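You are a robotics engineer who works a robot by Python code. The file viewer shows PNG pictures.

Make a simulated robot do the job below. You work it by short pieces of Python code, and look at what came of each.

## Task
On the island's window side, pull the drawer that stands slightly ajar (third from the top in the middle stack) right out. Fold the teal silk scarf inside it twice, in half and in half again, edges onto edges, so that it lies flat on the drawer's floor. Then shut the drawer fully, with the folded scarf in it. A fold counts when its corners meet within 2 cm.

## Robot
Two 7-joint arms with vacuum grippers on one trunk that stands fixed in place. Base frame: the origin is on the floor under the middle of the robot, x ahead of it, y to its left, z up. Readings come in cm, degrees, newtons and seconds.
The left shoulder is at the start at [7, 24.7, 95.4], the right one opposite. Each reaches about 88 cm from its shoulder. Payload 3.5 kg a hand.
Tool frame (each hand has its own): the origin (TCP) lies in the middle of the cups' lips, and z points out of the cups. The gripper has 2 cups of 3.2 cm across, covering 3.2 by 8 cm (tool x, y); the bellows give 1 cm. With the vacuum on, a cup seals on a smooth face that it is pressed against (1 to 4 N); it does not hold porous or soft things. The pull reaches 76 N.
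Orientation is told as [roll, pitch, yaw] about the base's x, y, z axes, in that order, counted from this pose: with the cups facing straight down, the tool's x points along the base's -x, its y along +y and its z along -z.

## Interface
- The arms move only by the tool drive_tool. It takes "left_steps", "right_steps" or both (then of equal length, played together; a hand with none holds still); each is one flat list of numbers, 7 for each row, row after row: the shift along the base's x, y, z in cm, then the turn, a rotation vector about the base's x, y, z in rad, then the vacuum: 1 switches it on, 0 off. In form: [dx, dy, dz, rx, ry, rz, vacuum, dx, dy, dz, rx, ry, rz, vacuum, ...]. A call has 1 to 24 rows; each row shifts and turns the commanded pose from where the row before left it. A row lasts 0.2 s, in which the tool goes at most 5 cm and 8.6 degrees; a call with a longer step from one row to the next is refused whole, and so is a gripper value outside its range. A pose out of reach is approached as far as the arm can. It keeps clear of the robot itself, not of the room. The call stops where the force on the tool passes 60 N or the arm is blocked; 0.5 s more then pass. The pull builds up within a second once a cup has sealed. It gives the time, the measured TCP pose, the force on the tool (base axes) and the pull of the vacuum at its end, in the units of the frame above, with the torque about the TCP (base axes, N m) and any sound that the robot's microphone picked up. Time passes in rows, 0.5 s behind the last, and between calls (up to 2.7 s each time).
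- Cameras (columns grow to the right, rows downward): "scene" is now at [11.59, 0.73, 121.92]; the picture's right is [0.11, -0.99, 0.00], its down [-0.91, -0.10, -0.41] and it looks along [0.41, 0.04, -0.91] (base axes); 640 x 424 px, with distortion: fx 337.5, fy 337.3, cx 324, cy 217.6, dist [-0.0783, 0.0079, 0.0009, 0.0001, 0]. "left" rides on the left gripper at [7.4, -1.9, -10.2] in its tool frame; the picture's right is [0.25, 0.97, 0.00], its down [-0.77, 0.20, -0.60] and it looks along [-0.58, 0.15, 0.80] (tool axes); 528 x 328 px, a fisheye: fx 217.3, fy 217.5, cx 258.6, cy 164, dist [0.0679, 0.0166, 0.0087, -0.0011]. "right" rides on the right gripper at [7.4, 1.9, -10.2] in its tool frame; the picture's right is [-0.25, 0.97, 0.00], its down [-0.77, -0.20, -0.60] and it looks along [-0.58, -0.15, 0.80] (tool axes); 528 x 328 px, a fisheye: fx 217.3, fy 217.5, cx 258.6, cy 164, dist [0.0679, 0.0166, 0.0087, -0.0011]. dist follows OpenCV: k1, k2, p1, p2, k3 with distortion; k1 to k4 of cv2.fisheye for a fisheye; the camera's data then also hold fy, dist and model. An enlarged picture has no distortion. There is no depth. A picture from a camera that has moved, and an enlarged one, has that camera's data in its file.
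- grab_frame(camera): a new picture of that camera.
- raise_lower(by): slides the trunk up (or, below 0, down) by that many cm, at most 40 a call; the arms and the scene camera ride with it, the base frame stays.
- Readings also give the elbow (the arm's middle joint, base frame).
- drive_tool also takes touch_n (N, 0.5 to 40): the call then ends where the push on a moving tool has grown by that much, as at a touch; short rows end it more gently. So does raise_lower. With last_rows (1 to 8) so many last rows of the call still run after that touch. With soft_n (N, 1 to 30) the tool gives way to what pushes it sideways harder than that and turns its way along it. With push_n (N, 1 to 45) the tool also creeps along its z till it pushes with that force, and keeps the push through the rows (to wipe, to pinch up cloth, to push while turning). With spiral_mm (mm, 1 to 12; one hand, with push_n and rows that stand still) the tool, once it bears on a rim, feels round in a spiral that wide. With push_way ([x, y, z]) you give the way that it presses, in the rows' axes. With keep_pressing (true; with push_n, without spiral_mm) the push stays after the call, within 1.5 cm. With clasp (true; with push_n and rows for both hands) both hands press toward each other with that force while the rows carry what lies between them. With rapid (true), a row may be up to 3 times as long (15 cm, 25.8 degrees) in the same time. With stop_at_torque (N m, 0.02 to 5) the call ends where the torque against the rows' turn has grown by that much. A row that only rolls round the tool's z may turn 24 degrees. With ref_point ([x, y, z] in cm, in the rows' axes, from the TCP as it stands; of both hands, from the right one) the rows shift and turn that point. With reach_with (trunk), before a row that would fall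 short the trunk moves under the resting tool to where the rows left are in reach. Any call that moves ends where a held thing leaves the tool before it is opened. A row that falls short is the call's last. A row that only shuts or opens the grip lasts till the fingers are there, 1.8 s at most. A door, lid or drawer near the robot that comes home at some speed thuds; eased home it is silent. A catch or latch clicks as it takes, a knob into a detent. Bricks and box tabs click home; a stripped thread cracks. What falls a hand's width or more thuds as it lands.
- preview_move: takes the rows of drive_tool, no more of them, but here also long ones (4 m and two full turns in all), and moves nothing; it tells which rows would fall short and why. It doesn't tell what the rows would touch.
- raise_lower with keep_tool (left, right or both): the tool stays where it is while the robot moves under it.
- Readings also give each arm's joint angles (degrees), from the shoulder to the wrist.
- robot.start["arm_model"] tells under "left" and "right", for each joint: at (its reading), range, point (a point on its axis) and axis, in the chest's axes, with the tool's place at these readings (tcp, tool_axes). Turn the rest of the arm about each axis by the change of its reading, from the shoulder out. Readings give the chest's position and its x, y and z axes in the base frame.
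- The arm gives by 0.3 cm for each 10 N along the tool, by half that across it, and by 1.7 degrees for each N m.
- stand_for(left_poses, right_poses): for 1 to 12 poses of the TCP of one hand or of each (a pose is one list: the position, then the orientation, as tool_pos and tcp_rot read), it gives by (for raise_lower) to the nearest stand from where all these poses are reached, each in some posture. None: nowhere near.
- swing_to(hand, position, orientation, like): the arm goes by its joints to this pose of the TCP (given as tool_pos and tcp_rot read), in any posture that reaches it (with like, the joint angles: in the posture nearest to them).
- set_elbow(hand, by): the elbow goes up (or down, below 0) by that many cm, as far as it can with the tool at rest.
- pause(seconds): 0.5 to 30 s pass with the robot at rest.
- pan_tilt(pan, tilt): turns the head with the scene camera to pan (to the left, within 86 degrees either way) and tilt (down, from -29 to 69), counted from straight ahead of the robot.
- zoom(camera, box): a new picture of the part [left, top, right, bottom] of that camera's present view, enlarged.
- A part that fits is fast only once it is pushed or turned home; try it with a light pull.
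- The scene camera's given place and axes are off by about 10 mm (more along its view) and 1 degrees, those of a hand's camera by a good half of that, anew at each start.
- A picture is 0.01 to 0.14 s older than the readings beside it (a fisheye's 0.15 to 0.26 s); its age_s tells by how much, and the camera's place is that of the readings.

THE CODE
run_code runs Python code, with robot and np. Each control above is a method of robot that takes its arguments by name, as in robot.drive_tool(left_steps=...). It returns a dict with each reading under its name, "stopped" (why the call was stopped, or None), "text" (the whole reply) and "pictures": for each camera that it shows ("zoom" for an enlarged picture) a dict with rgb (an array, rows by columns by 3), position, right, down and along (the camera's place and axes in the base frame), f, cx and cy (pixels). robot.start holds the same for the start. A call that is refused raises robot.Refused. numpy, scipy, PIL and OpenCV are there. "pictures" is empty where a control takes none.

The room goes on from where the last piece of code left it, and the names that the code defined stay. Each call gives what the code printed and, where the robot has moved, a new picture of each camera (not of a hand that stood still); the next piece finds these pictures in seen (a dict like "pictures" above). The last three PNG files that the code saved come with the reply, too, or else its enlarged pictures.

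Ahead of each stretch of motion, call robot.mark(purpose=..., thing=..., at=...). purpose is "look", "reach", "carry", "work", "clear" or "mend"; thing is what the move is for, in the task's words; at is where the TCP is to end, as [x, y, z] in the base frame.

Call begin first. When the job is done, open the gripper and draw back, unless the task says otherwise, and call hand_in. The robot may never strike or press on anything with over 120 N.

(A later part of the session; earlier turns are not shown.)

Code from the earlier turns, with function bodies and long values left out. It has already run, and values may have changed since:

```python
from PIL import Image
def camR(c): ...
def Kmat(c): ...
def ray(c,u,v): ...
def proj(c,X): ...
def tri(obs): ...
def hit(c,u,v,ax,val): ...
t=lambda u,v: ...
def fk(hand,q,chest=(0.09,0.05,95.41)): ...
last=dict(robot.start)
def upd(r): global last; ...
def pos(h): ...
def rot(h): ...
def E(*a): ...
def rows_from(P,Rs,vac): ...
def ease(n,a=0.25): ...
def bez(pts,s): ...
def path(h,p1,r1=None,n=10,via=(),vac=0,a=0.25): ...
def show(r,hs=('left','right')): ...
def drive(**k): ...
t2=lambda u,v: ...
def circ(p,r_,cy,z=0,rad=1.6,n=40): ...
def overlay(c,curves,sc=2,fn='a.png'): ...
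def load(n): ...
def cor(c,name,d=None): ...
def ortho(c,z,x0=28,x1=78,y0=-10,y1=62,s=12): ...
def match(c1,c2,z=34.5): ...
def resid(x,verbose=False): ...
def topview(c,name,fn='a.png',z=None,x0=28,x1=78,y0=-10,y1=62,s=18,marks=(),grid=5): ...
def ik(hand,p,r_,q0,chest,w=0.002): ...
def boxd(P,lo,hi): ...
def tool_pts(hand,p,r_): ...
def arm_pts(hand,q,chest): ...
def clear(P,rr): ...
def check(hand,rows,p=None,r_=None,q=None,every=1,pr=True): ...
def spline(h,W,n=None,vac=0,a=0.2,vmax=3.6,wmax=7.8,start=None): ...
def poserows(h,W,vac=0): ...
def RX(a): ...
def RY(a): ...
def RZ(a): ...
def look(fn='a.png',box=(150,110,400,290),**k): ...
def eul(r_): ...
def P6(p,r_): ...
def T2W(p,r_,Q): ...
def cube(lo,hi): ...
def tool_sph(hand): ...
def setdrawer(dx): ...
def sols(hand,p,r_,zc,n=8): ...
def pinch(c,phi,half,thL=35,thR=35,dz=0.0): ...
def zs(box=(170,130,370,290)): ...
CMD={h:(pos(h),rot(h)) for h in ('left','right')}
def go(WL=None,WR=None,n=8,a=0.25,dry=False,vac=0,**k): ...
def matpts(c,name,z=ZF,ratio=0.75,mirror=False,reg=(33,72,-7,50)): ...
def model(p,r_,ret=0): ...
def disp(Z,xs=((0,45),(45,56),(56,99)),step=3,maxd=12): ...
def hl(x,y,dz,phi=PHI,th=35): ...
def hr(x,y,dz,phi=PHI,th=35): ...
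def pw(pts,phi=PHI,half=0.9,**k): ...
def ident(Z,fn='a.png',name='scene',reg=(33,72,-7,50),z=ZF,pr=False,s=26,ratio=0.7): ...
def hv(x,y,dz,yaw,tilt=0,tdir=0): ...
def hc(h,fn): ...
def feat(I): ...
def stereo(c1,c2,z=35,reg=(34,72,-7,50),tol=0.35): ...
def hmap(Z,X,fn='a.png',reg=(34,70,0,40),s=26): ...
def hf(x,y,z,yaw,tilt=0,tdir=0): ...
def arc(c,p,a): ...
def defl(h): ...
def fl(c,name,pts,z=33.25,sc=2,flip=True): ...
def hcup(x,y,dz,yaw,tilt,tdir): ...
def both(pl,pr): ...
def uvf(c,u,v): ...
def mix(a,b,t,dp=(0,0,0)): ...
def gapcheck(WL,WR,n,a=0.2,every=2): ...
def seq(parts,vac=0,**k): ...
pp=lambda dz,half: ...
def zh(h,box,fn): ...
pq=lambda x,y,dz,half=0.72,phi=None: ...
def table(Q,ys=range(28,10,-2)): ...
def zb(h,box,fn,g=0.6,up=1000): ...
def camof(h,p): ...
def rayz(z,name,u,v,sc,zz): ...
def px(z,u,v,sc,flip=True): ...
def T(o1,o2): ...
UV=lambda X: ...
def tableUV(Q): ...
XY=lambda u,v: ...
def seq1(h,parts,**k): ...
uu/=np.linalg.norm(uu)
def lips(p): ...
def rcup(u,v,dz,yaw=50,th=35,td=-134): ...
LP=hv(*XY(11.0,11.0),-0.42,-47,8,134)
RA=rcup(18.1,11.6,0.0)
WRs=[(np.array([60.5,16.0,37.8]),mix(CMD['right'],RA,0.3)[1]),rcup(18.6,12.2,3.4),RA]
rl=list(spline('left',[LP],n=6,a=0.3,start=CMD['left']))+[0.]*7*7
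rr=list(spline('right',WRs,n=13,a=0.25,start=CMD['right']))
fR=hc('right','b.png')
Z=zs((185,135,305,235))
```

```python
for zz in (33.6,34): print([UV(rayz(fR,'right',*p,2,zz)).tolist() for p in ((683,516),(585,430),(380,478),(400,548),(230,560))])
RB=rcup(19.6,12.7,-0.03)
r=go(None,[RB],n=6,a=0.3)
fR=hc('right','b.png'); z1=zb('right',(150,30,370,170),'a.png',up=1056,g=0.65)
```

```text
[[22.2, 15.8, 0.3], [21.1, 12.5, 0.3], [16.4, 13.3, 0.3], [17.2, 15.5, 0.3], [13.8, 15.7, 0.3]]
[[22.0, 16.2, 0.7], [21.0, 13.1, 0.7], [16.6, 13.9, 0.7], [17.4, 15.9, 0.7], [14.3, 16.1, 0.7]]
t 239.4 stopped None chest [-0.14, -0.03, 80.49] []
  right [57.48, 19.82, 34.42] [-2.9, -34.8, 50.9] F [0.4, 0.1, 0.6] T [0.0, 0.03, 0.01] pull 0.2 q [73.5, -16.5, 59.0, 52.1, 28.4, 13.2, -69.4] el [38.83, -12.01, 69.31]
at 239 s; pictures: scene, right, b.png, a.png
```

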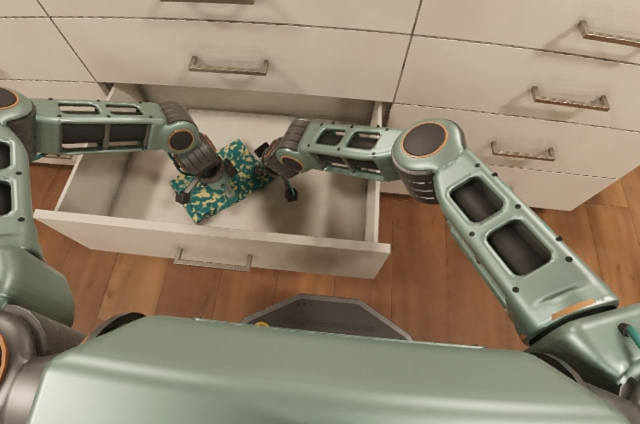

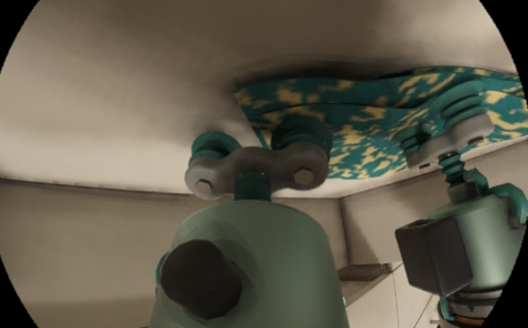

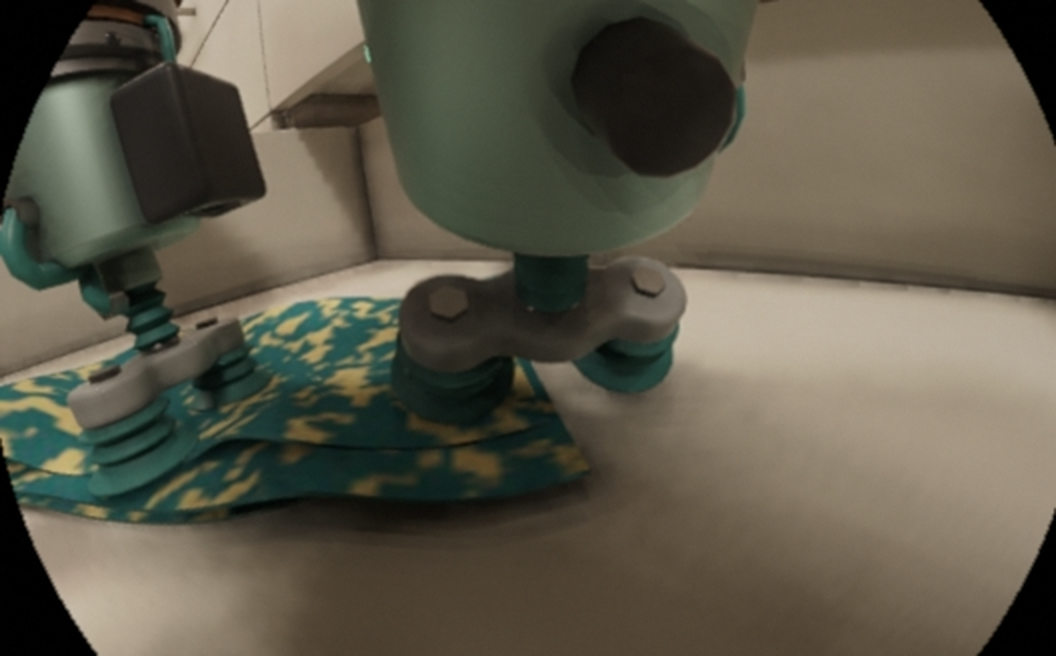

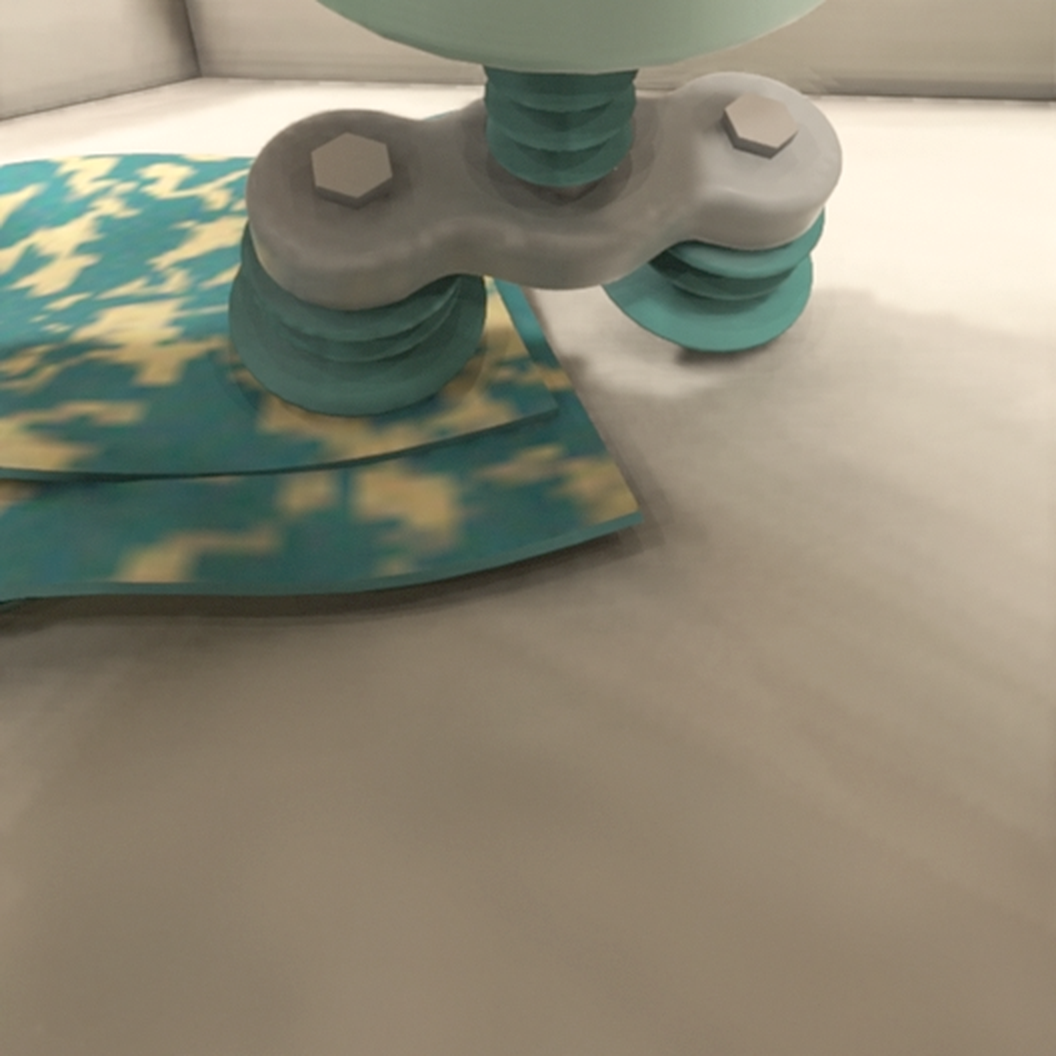

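```python
for zz in (33.6,34): print([UV(rayz(z1,'right',*p,2,zz)).tolist() for p in ((640,520),(557,410),(150,477),(330,590),(10,600))])
Z=zs((185,135,305,235)); Image.fromarray(Z['rgb']).resize((1280,848),Image.LANCZOS).save('c.png')
z2=zb('right',(340,50,528,160),'a.png',up=1056,g=0.65)
def both2(pl,pr):
    ch=np.array(last['chest position']); o={}
    for h,(p,r_) in (('left',pl),('right',pr)):
        q,e=ik(h,p,r_,np.array(last[h+'_joint angles']),ch); A,a=tool_pts(h,p,r_); B,b=arm_pts(h,q,ch); o[h]=(np.vstack([A,B]),np.r_[a,b],'%s %s e%.1f q2 %.0f q7 %.0f %s'%(h[0],p.round(1),e,q[1],q[6],min(clear(A,a),clear(B,b))))
    D=np.linalg.norm(o['left'][0][:,None]-o['right'][0][None],axis=2)-o['left'][1][:,None]-o['right'][1][None]
    print(o['left'][2],'|',o['right'][2],'| gap %.1f'%D.min(),np.unravel_index(D.argmin(),D.shape))
def line(u,v,dz,yaw,th,td):
    """pose whose two lowest lip points have their middle at (u,v)"""
    p=hv(0,0,dz,yaw,th,td); m=np.mean(lips(p),0); return (p[0]+np.r_[XY(u,v)-m[:2],0],p[1])
RP=line(17,15.8,-0.4,44,33,-136)
for yaw,th in ((-116,30),(-110,30),(-122,25),(-136,15)):
    for v in (4,8,10.3):
        p=line(17,v,0,yaw,th,yaw+180); print(yaw,th,[UV(q).tolist()[:2] for q in lips(p)],end=' '); both2(p,RP)
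```

```text
[[22.3, 15.5, 0.3], [21.7, 13.3, 0.3], [17.1, 13.4, 0.3], [19.4, 15.7, 0.3], [16.4, 15.2, 0.3]]
[[22.2, 16.0, 0.7], [21.7, 14.0, 0.7], [17.4, 14.1, 0.7], [19.5, 16.2, 0.7], [16.7, 15.7, 0.7]]
-116 30 [[19.3, 3.2], [14.7, 4.8]] l [58.5 27.3 34.2] e0.0 q2 23 q7 -147 (-0.6, 'cab', 17) | r [51.6 21.3 33.9] e0.0 q2 -17 q7 -60 (4.5, 'front', 9) | gap 6.7 (np.int64(11), np.int64(11))
-116 30 [[19.3, 7.2], [14.7, 8.8]] l [55.7 24.5 34.2] e0.0 q2 26 q7 -150 (2.0, 'h2', 13) | r [51.6 21.3 33.9] e0.0 q2 -17 q7 -60 (4.5, 'front', 9) | gap 2.7 (np.int64(11), np.int64(11))
-116 30 [[19.3, 9.5], [14.7, 11.1]] l [54.  22.9 34.2] e0.0 q2 28 q7 -150 (3.1, 'h2', 13) | r [51.6 21.3 33.9] e0.0 q2 -17 q7 -60 (4.5, 'front', 9) | gap 0.4 (np.int64(11), np.int64(11))
-110 30 [[19.2, 2.9], [14.8, 5.1]] l [58.7 27.2 34.2] e0.0 q2 26 q7 -144 (0.2, 'cab', 17) | r [51.6 21.3 33.9] e0.0 q2 -17 q7 -60 (4.5, 'front', 9) | gap 6.6 (np.int64(1), np.int64(0))
-110 30 [[19.2, 6.9], [14.8, 9.1]] l [55.8 24.4 34.2] e0.0 q2 29 q7 -146 (2.6, 'h2', 13) | r [51.6 21.3 33.9] e0.0 q2 -17 q7 -60 (4.5, 'front', 9) | gap 2.6 (np.int64(1), np.int64(0))
-110 30 [[19.2, 9.2], [14.8, 11.4]] l [54.1 22.8 34.2] e0.0 q2 31 q7 -147 (3.7, 'h2', 13) | r [51.6 21.3 33.9] e0.0 q2 -17 q7 -60 (4.5, 'front', 9) | gap 0.3 (np.int64(1), np.int64(0))
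-122 25 [[19.3, 3.4], [14.7, 4.6]] l [58.4 27.3 34.1] e0.0 q2 21 q7 -152 (-0.7, 'cab', 17) | r [51.6 21.3 33.9] e0.0 q2 -17 q7 -60 (4.5, 'front', 9) | gap 5.9 (np.int64(11), np.int64(11))
-122 25 [[19.3, 7.4], [14.7, 8.6]] l [55.5 24.5 34.1] e0.0 q2 24 q7 -154 (1.6, 'h2', 13) | r [51.6 21.3 33.9] e0.0 q2 -17 q7 -60 (4.5, 'front', 9) | gap 1.9 (np.int64(11), np.int64(11))
-122 25 [[19.3, 9.7], [14.7, 10.9]] l [53.8 22.9 34.1] e0.0 q2 25 q7 -154 (2.8, 'h2', 13) | r [51.6 21.3 33.9] e0.0 q2 -17 q7 -60 (4.5, 'front', 9) | gap -0.4 (np.int64(11), np.int64(11))
-136 15 [[19.4, 4.0], [14.6, 4.0]] l [58.  27.4 33.8] e0.0 q2 17 q7 -164 (-0.0, 'h2', 13) | r [51.6 21.3 33.9] e0.0 q2 -17 q7 -60 (4.5, 'front', 9) | gap 4.3 (np.int64(11), np.int64(11))
-136 15 [[19.4, 8.0], [14.6, 8.0]] l [55.2 24.7 33.8] e0.0 q2 20 q7 -164 (1.9, 'h2', 14) | r [51.6 21.3 33.9] e0.0 q2 -17 q7 -60 (4.5, 'front', 9) | gap 0.3 (np.int64(11), np.int64(11))
-136 15 [[19.4, 10.3], [14.6, 10.3]] l [53.5 23.1 33.8] e0.0 q2 21 q7 -164 (3.2, 'h2', 14) | r [51.6 21.3 33.9] e0.0 q2 -17 q7 -60 (4.5, 'front', 9) | gap -2.0 (np.int64(11), np.int64(11))
at 239 s; pictures: c.png, a.png
```

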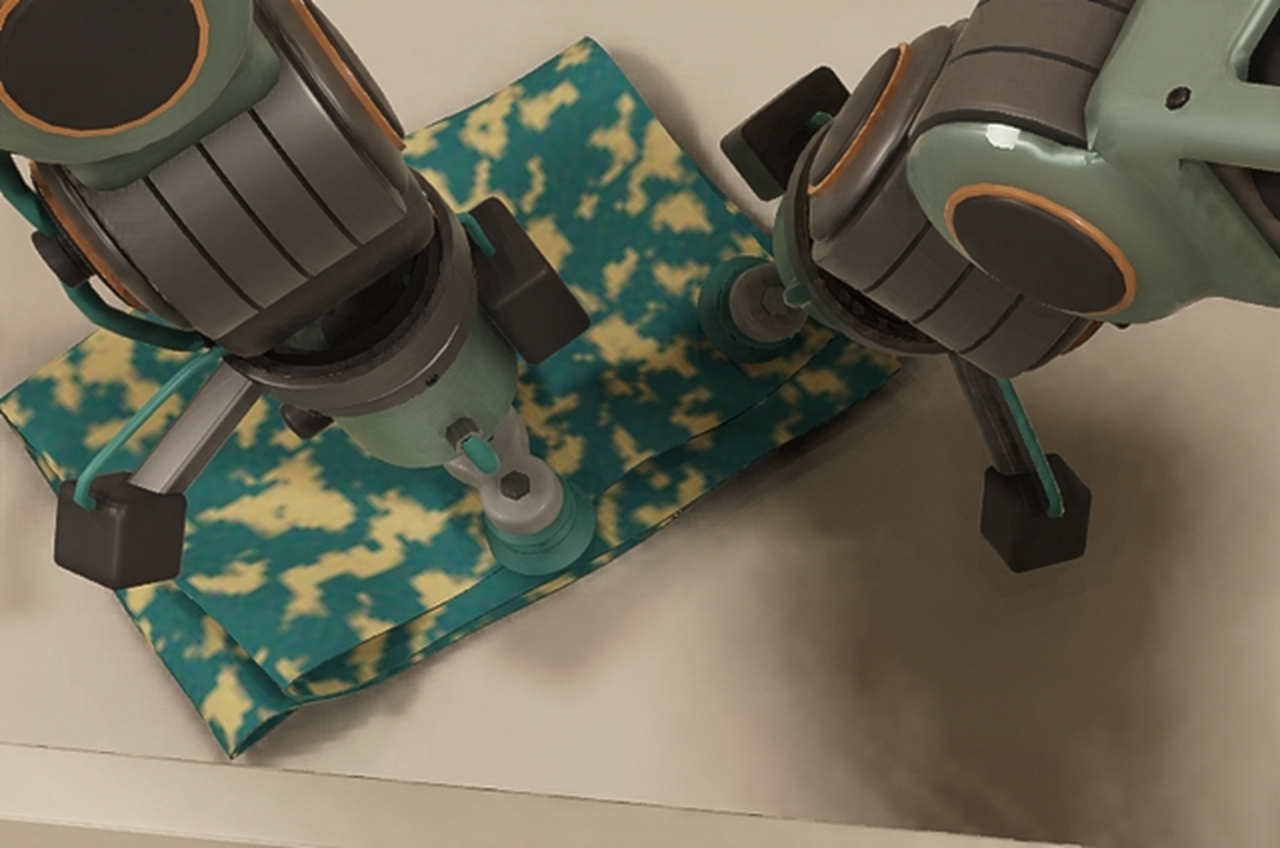

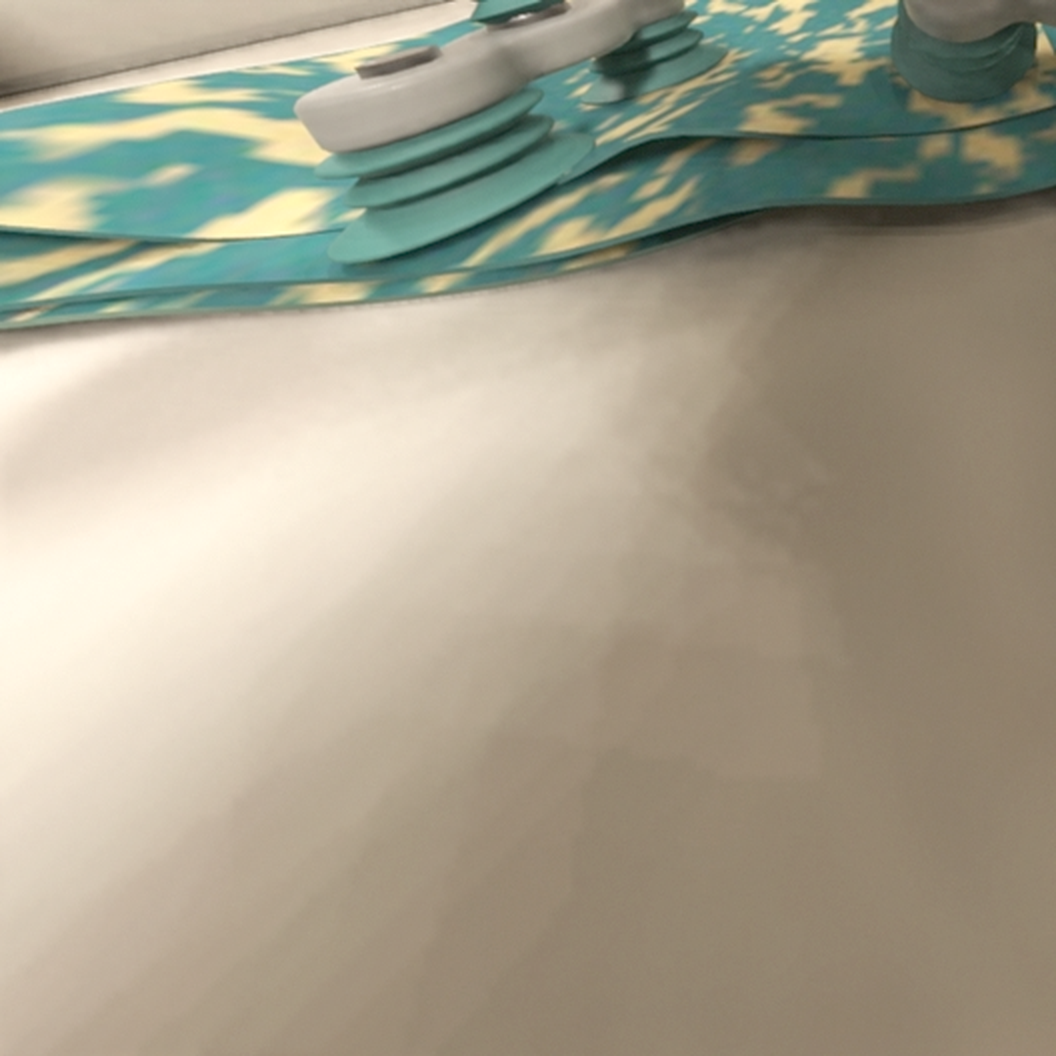

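```python
RP=line(19.2,15.55,-0.45,46,33,-134); print([UV(q).tolist() for q in lips(RP)])
LA=line(18.0,7.6,1.6,-110,30,70); LB=line(18.6,9.9,0,-110,30,70)
both2(LA,RP); both2(LB,RP); both2(CMD['left'],RP)
R1_=(CMD['right'][0]+[0,0,1.5],CMD['right'][1]); R2_=(RP[0]+[0,0,1.9],RP[1]); both2(CMD['left'],R2_)
WLs=[(CMD['left'][0]+[0,0.3,2.6],CMD['left'][1]),mix(CMD['left'],LA,0.5,(-0.5,1.0,2.6)),LA]
sv=CMD['right']; CMD['right']=RP; gapcheck(WLs,[RP],12,every=2); CMD['right']=sv
```

```text
[[16.8, 15.6, -0.4], [21.6, 15.5, -0.4]]
l [56.8 24.  35.8] e0.0 q2 28 q7 -146 (1.2, 'h2', 14) | r [53.3 19.9 33.8] e0.0 q2 -15 q7 -63 (6.5, 'front', 9) | gap 3.2 (np.int64(1), np.int64(0))
l [55.5 22.  34.2] e0.0 q2 28 q7 -145 (2.7, 'h2', 13) | r [53.3 19.9 33.8] e0.0 q2 -15 q7 -63 (6.5, 'front', 9) | gap 0.5 (np.int64(1), np.int64(0))
l [49.9 28.  33.2] e0.0 q2 42 q7 -87 (5.5, 'front', 9) | r [53.3 19.9 33.8] e0.0 q2 -15 q7 -63 (6.5, 'front', 9) | gap 2.9 (np.int64(11), np.int64(11))
l [49.9 28.  33.2] e0.0 q2 42 q7 -87 (5.5, 'front', 9) | r [53.3 19.9 35.7] e0.0 q2 -14 q7 -62 (6.5, 'front', 9) | gap 3.3 (np.int64(11), np.int64(11))
2 [50.  28.3 35.9] [53.3 19.9 33.8] gap 3.3 (5.5, 'front', 9) (6.5, 'front', 9) err 0.0 0.0
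4 [50.9 27.9 36.8] [53.3 19.9 33.8] gap 3.5 (7.4, 'front', 9) (6.5, 'front', 9) err 0.0 0.0
6 [52.6 27.1 37.1] [53.3 19.9 33.8] gap 3.6 (7.2, 'h2', 16) (6.5, 'front', 9) err 0.0 0.0
8 [54.2 26.1 36.9] [53.3 19.9 33.8] gap 3.5 (4.7, 'h2', 15) (6.5, 'front', 9) err 0.0 0.0
10 [56.  24.7 36.2] [53.3 19.9 33.8] gap 3.2 (1.9, 'h2', 14) (6.5, 'front', 9) err 0.0 0.0
12 [56.8 24.  35.8] [53.3 19.9 33.8] gap 3.2 (0.8, 'h2', 14) (6.5, 'front', 9) err 0.0 0.0
every row is in reach
at 239 s; pictures: scene
```

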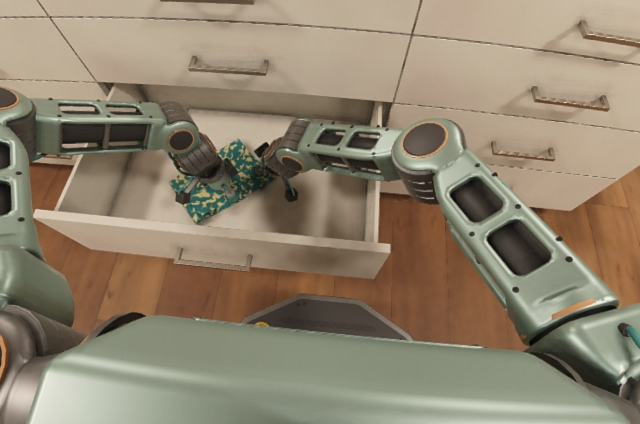

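```python
for yaw,th in ((-100,30),(-100,34),(-95,32),(-104,34)):
    for u,v,dz in ((18.0,7.2,1.6),(18.0,7.2,0),(18.6,9.3,0)):
        p=line(u,v,dz,yaw,th,yaw+180); print(yaw,th,[UV(q).tolist()[:2] for q in lips(p)],end=' '); both2(p,RP)
```

```text
-100 30 [[19.9, 5.8], [16.1, 8.6]] l [57.3 24.2 35.8] e0.0 q2 32 q7 -140 (2.1, 'h2', 14) | r [53.3 19.9 33.8] e0.0 q2 -15 q7 -63 (6.5, 'front', 9) | gap 3.3 (np.int64(1), np.int64(0))
-100 30 [[19.9, 5.8], [16.1, 8.6]] l [57.3 24.2 34.2] e0.0 q2 31 q7 -139 (2.8, 'h2', 13) | r [53.3 19.9 33.8] e0.0 q2 -15 q7 -63 (6.5, 'front', 9) | gap 2.9 (np.int64(1), np.int64(0))
-100 30 [[20.5, 7.9], [16.7, 10.7]] l [56.2 22.3 34.2] e0.0 q2 32 q7 -139 (3.5, 'h2', 13) | r [53.3 19.9 33.8] e0.0 q2 -15 q7 -63 (6.5, 'front', 9) | gap 0.8 (np.int64(1), np.int64(0))
-100 34 [[19.9, 5.8], [16.1, 8.6]] l [57.3 24.3 35.9] e0.0 q2 33 q7 -140 (2.6, 'h2', 14) | r [53.3 19.9 33.8] e0.0 q2 -15 q7 -63 (6.5, 'front', 9) | gap 3.4 (np.int64(1), np.int64(0))
-100 34 [[19.9, 5.8], [16.1, 8.6]] l [57.3 24.3 34.3] e0.0 q2 32 q7 -139 (3.0, 'cab', 17) | r [53.3 19.9 33.8] e0.0 q2 -15 q7 -63 (6.5, 'front', 9) | gap 3.0 (np.int64(1), np.int64(0))
-100 34 [[20.5, 7.9], [16.7, 10.7]] l [56.2 22.4 34.3] e0.0 q2 32 q7 -139 (3.8, 'h2', 13) | r [53.3 19.9 33.8] e0.0 q2 -15 q7 -63 (6.5, 'front', 9) | gap 0.9 (np.int64(1), np.int64(0))
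-95 32 [[19.8, 5.6], [16.2, 8.8]] l [57.4 24.2 35.8] e0.0 q2 35 q7 -136 (3.0, 'h2', 14) | r [53.3 19.9 33.8] e0.0 q2 -15 q7 -63 (6.5, 'front', 9) | gap 3.2 (np.int64(1), np.int64(0))
-95 32 [[19.8, 5.6], [16.2, 8.8]] l [57.4 24.2 34.2] e0.0 q2 34 q7 -136 (3.7, 'h2', 13) | r [53.3 19.9 33.8] e0.0 q2 -15 q7 -63 (6.5, 'front', 9) | gap 2.8 (np.int64(1), np.int64(0))
-95 32 [[20.4, 7.7], [16.8, 10.9]] l [56.3 22.3 34.2] e0.0 q2 34 q7 -136 (4.2, 'h2', 13) | r [53.3 19.9 33.8] e0.0 q2 -15 q7 -63 (6.5, 'front', 9) | gap 0.8 (np.int64(1), np.int64(0))
-104 34 [[20.0, 5.9], [16.0, 8.5]] l [57.2 24.3 35.9] e0.0 q2 31 q7 -142 (2.1, 'h2', 14) | r [53.3 19.9 33.8] e0.0 q2 -15 q7 -63 (6.5, 'front', 9) | gap 3.5 (np.int64(1), np.int64(0))
-104 34 [[20.0, 5.9], [16.0, 8.5]] l [57.2 24.3 34.3] e0.0 q2 30 q7 -142 (2.4, 'cab', 17) | r [53.3 19.9 33.8] e0.0 q2 -15 q7 -63 (6.5, 'front', 9) | gap 3.2 (np.int64(1), np.int64(0))
-104 34 [[20.6, 8.0], [16.6, 10.6]] l [56.1 22.4 34.3] e0.0 q2 31 q7 -141 (3.2, 'h2', 13) | r [53.3 19.9 33.8] e0.0 q2 -15 q7 -63 (6.5, 'front', 9) | gap 1.1 (np.int64(1), np.int64(0))
at 239 s; pictures: none, as the robot has not moved
```

```python
LA=line(18.0,7.2,1.6,-100,32,80)
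WLs=[(CMD['left'][0]+[0,0.3,2.4],CMD['left'][1]),mix(CMD['left'],LA,0.5,(-0.5,1.0,2.4)),LA]
robot.mark(purpose='work',thing='teal silk scarf (bring the outer layers up to the inner hem)',at=list(LA[0]))
rr=list(spline('right',[R1_,R2_,RP],n=9,a=0.25,start=CMD['right']))+[0.]*7*12
rl=[0.]*7*9+list(spline('left',WLs,n=12,a=0.25,start=CMD['left']))
r=drive(left_steps=rl,right_steps=rr); CMD['left']=LA; CMD['right']=RP
fL=hc('left','b.png'); z1=zb('right',(120,50,400,230),'a.png',up=1056,g=0.65)
Z=zs((185,135,305,235)); Image.fromarray(Z['rgb']).resize((1280,848),Image.LANCZOS).save('c.png')
```

```text
Traceback (most recent call last):
  File "code134", line 6, in <module>
    r=drive(left_steps=rl,right_steps=rr); CMD['left']=LA; CMD['right']=RP
  File "code5", line 33, in drive
    r=upd(robot.drive_tool(**k)); show(r,[h for h in ('left','right') if h+'_steps' in k]); return r
          ~~~~~~~~~~~~~~~~^^^^^
Refused: row 14 steps farther than a row can; nothing moved
at 239 s; pictures: scene
```

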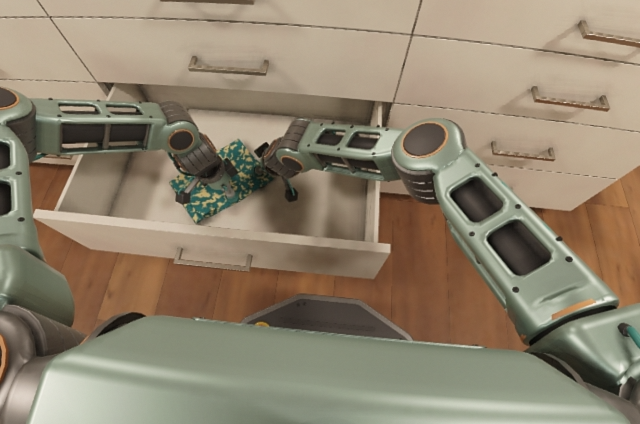

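```python
rr=list(spline('right',[R1_,R2_,RP],n=9,a=0.25,start=CMD['right']))+[0.]*7*15
rl=[0.]*7*9+list(spline('left',WLs,n=15,a=0.2,start=CMD['left']))
print(np.degrees(np.linalg.norm(np.reshape(rl,(-1,7))[:,3:6],axis=1)).max())
r=drive(left_steps=rl,right_steps=rr); CMD['left']=LA; CMD['right']=RP
fL=hc('left','b.png'); z1=zb('right',(120,50,400,230),'a.png',up=1056,g=0.65)
Z=zs((185,135,305,235)); Image.fromarray(Z['rgb']).resize((1280,848),Image.LANCZOS).save('c.png')
```

```text
6.9037788585944835
t 244.5 stopped None chest [-0.01, -0.03, 80.22] []
  left [57.08, 24.22, 35.74] [-0.3, -32.0, -99.6] F [-0.2, -0.3, -0.1] T [0.01, -0.05, 0.02] pull 0.0 q [84.1, 34.1, 52.1, 68.7, 30.7, -36.1, -142.7] el [37.57, 42.72, 75.26]
  right [53.24, 19.64, 33.92] [-0.2, -33.0, 45.9] F [0.3, 0.0, 0.9] T [-0.06, 0.03, 0.0] pull 0.1 q [74.1, -14.7, 60.3, 61.8, 32.0, 19.8, -61.4] el [39.21, -13.05, 69.34]
at 245 s; pictures: scene, right, left, b.png, a.png, c.png
```

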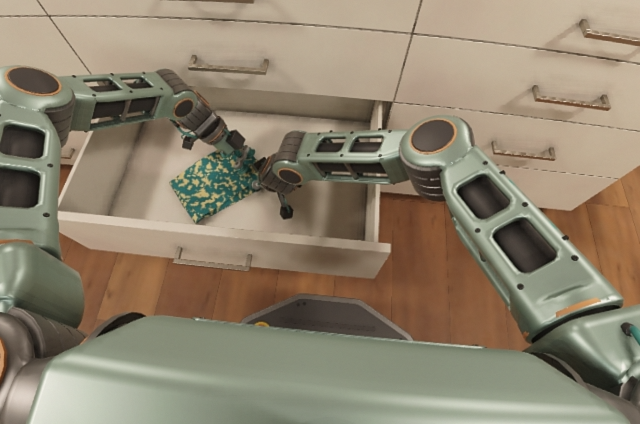

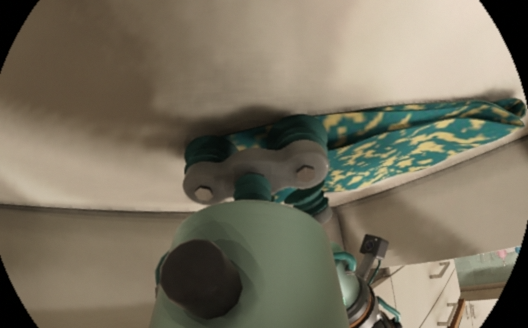

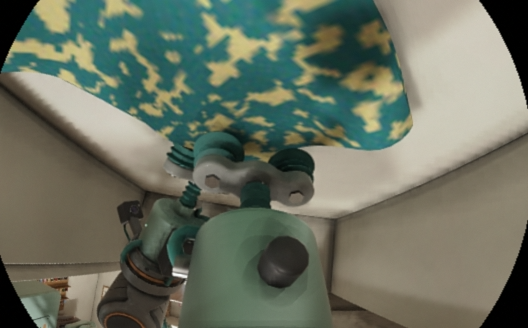

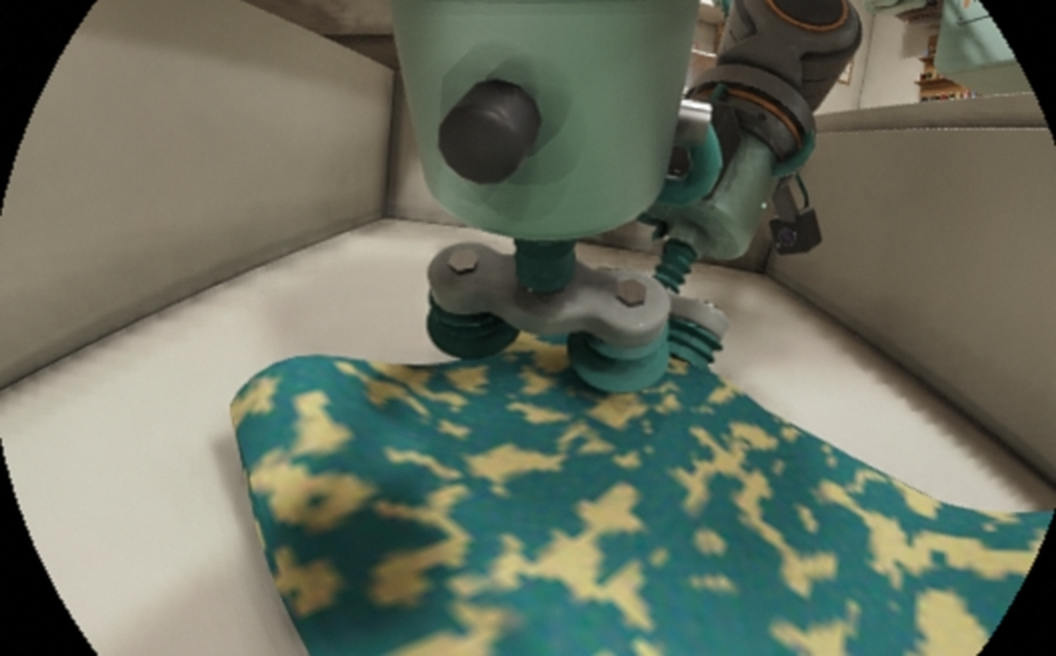

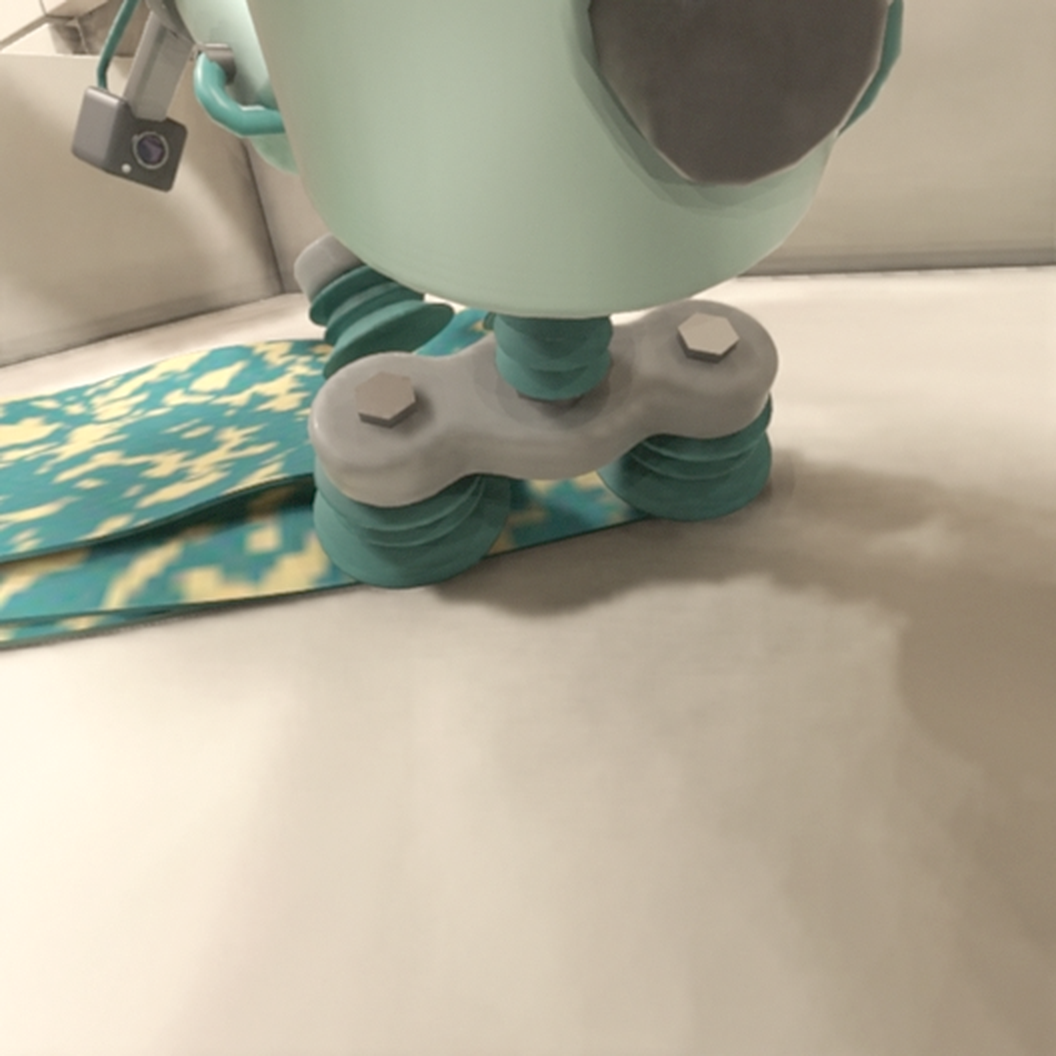

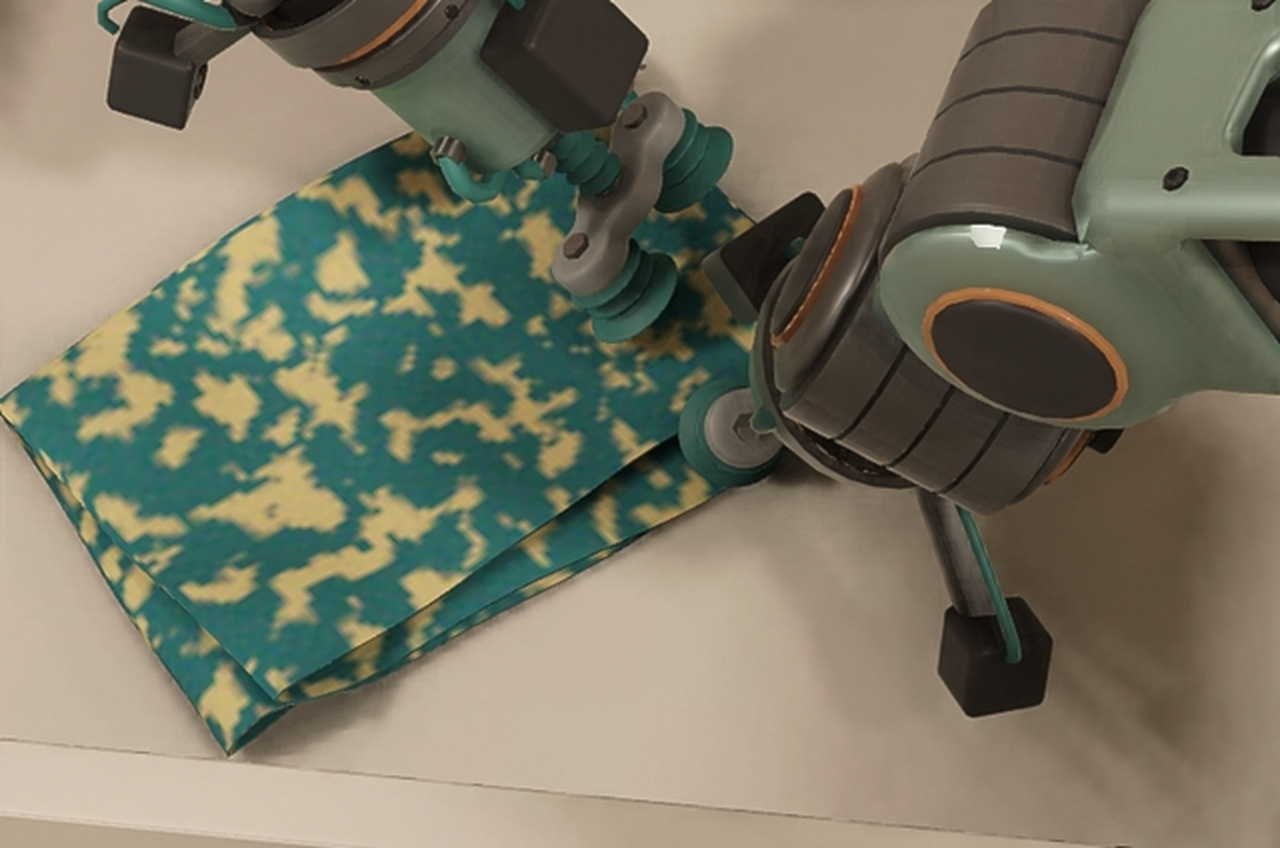

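```python
RP=line(19.2,15.35,-0.6,46,33,-134)
L1_=line(18.0,7.1,0.0,-100,32,80); L2_=line(18.3,9.2,0.0,-100,32,80); both2(L2_,RP)
r=seq([([(L1_,RP)],4),([(L2_,RP)],7)])
fL=hc('left','b.png'); z1=zb('right',(120,50,400,230),'a.png',up=1056,g=0.65)
Z=zs((185,135,305,235)); Image.fromarray(Z['rgb']).resize((1280,848),Image.LANCZOS).save('c.png')
```

```text
l [56.1 22.6 34.2] e0.0 q2 34 q7 -142 (3.5, 'h2', 13) | r [53.4 20.  33.7] e0.0 q2 -16 q7 -62 (6.6, 'front', 9) | gap 0.8 (np.int64(1), np.int64(0))
t 246.9 stopped None chest [-0.02, -0.03, 80.22] []
  left [55.9, 22.62, 34.07] [-0.3, -31.9, -99.6] F [0.3, 1.1, 2.3] T [0.03, 0.02, -0.03] pull 0.0 q [82.4, 33.5, 52.2, 70.3, 28.9, -33.3, -141.3] el [37.59, 42.38, 74.21]
  right [53.52, 19.75, 33.89] [-0.2, -33.0, 45.9] F [-1.7, -0.8, 1.3] T [-0.04, 0.03, -0.01] pull 0.1 q [73.9, -15.1, 60.1, 60.8, 31.8, 19.2, -61.6] el [39.23, -12.6, 69.11]
at 247 s; pictures: scene, left, b.png, a.png, c.png
```

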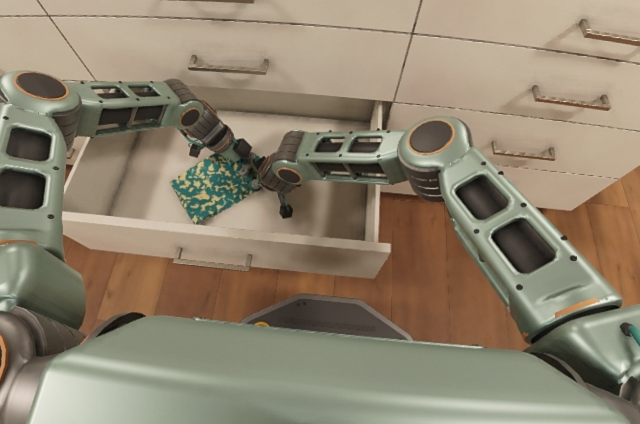

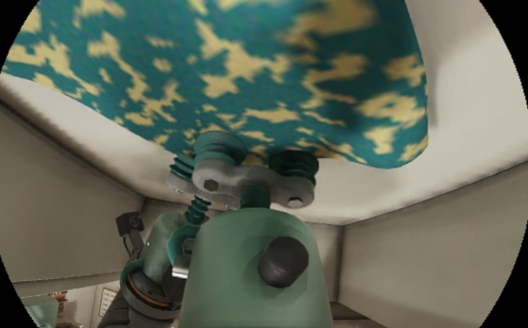

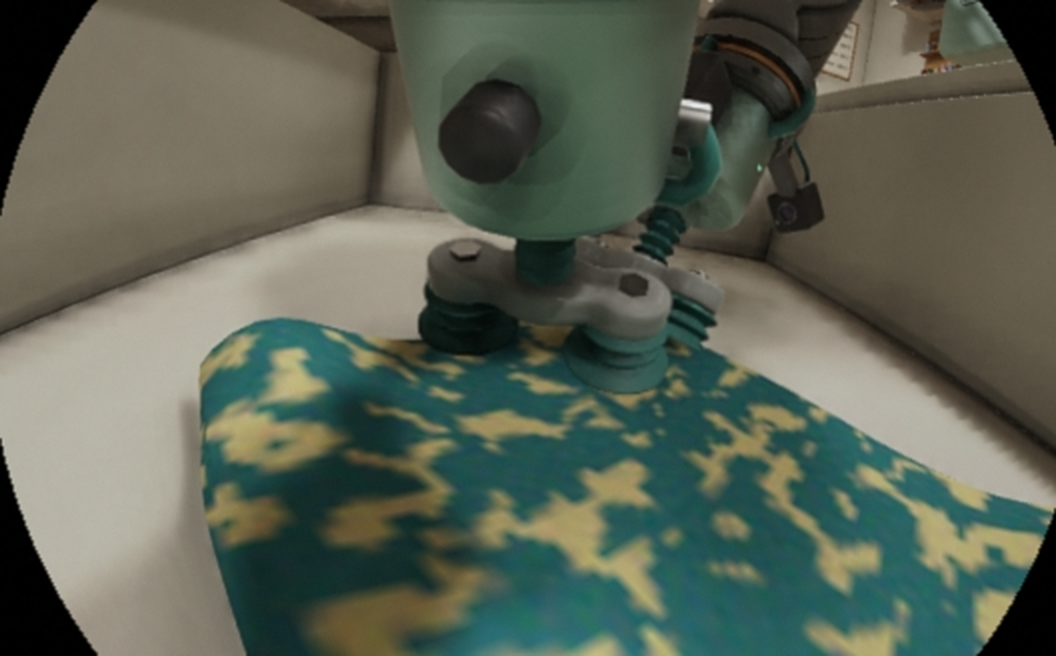

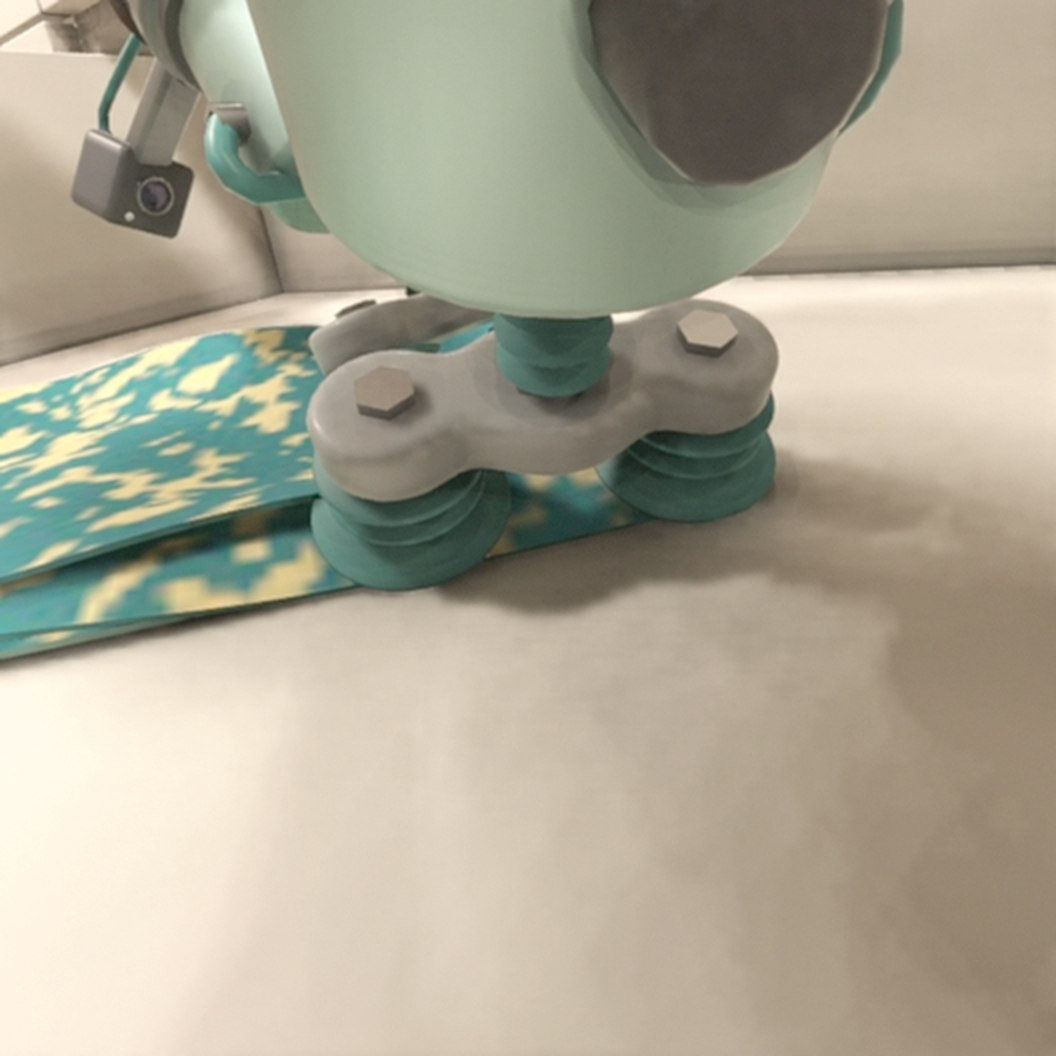

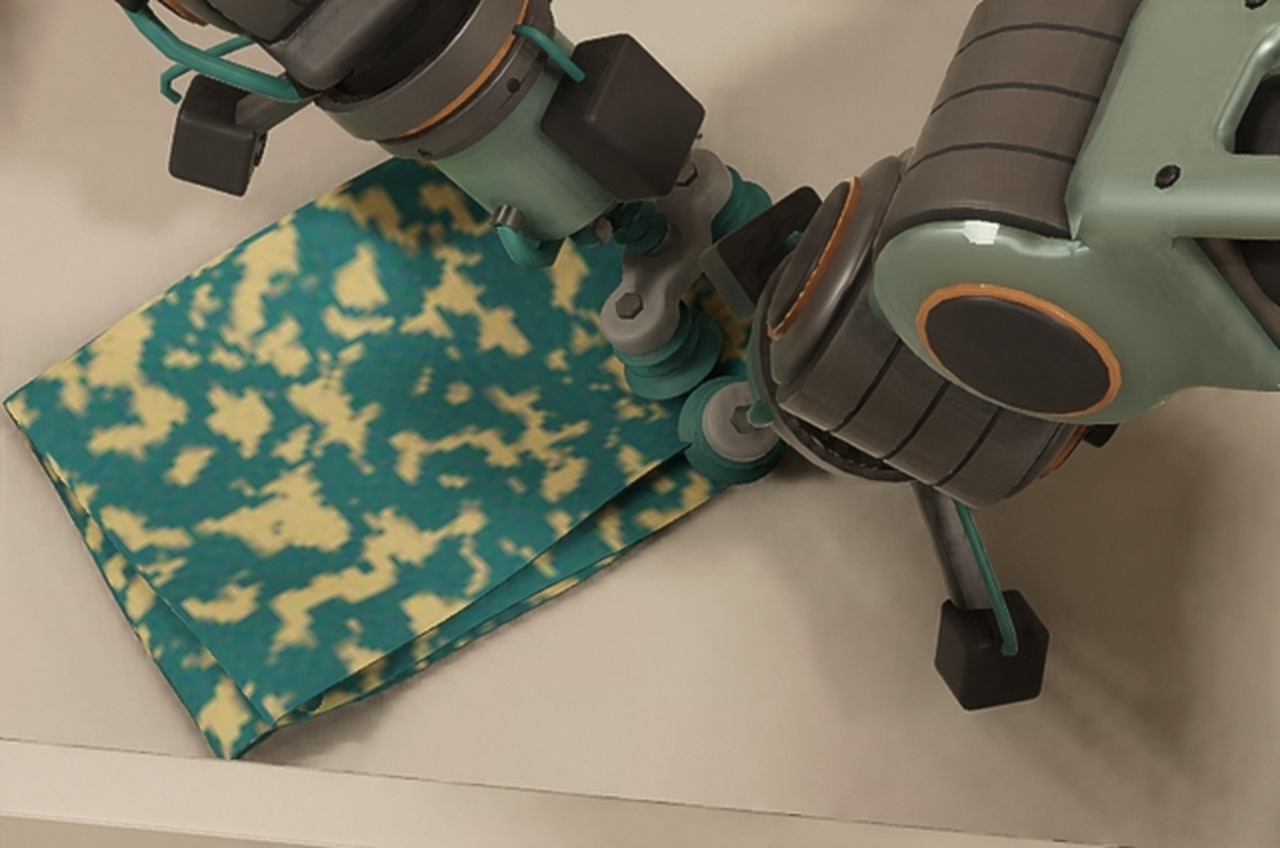

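```python
def pivot(p,c,a,dp=(0,0,0)):
    Rz=RZ(a); c=np.r_[c[:2],p[0][2]]; return (c+Rz.apply(p[0]-c)+np.array(dp,float),Rz*p[1])
piv=min(lips(RP),key=lambda q:q[:2]@uu)
for a in (12,18,22):
    p=pivot(RP,piv,a,np.r_[-0.3*uu,0]); print(a,[UV(q).tolist() for q in lips(p)]); both2(L2_,p)
```

```text
12 [[16.5, 15.4, -0.5], [21.2, 14.3, -0.5]]
l [56.1 22.6 34.2] e0.0 q2 34 q7 -142 (3.5, 'h2', 13) | r [53.3 20.8 33.7] e0.0 q2 -16 q7 -71 (8.3, 'front', 9) | gap 0.9 (np.int64(1), np.int64(0))
18 [[16.5, 15.4, -0.5], [21.0, 13.8, -0.5]]
l [56.1 22.6 34.2] e0.0 q2 34 q7 -142 (3.5, 'h2', 13) | r [53.3 21.1 33.7] e0.0 q2 -16 q7 -76 (8.8, 'front', 10) | gap 0.7 (np.int64(11), np.int64(11))
22 [[16.5, 15.4, -0.5], [20.9, 13.5, -0.5]]
l [56.1 22.6 34.2] e0.0 q2 34 q7 -142 (3.5, 'h2', 13) | r [53.3 21.3 33.7] e0.0 q2 -17 q7 -79 (9.0, 'front', 10) | gap 0.6 (np.int64(11), np.int64(11))
at 247 s; pictures: none, as the robot has not moved
```

```python
RQ=line(18.8,14.55,-0.6,64,37,-116); print([UV(q).tolist() for q in lips(RQ)]); both2(L2_,RQ)
r=go(None,[RQ],n=7,a=0.3)
z1=zb('right',(120,50,400,230),'a.png',up=1056,g=0.65); z2=zb('right',(150,95,270,185),'b.png',up=1056,g=0.65)
Z=zs((185,135,305,235)); Image.fromarray(Z['rgb']).resize((1280,848),Image.LANCZOS).save('c.png')
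```

```text
[[16.5, 15.4, -0.5], [21.1, 13.7, -0.5]]
l [56.1 22.6 34.2] e0.0 q2 34 q7 -142 (3.5, 'h2', 13) | r [53.4 21.1 33.8] e0.0 q2 -14 q7 -77 (8.2, 'front', 10) | gap 0.9 (np.int64(1), np.int64(0))
t 248.8 stopped None chest [0.04, 0.08, 80.33] []
  right [53.35, 21.0, 34.05] [0.3, -37.1, 63.9] F [-2.0, -0.4, -0.4] T [-0.05, 0.01, -0.01] pull 0.0 q [74.6, -13.4, 55.7, 59.5, 20.0, 7.0, -77.8] el [39.32, -13.78, 69.36]
at 249 s; pictures: scene, right, a.png, b.png, c.png
```

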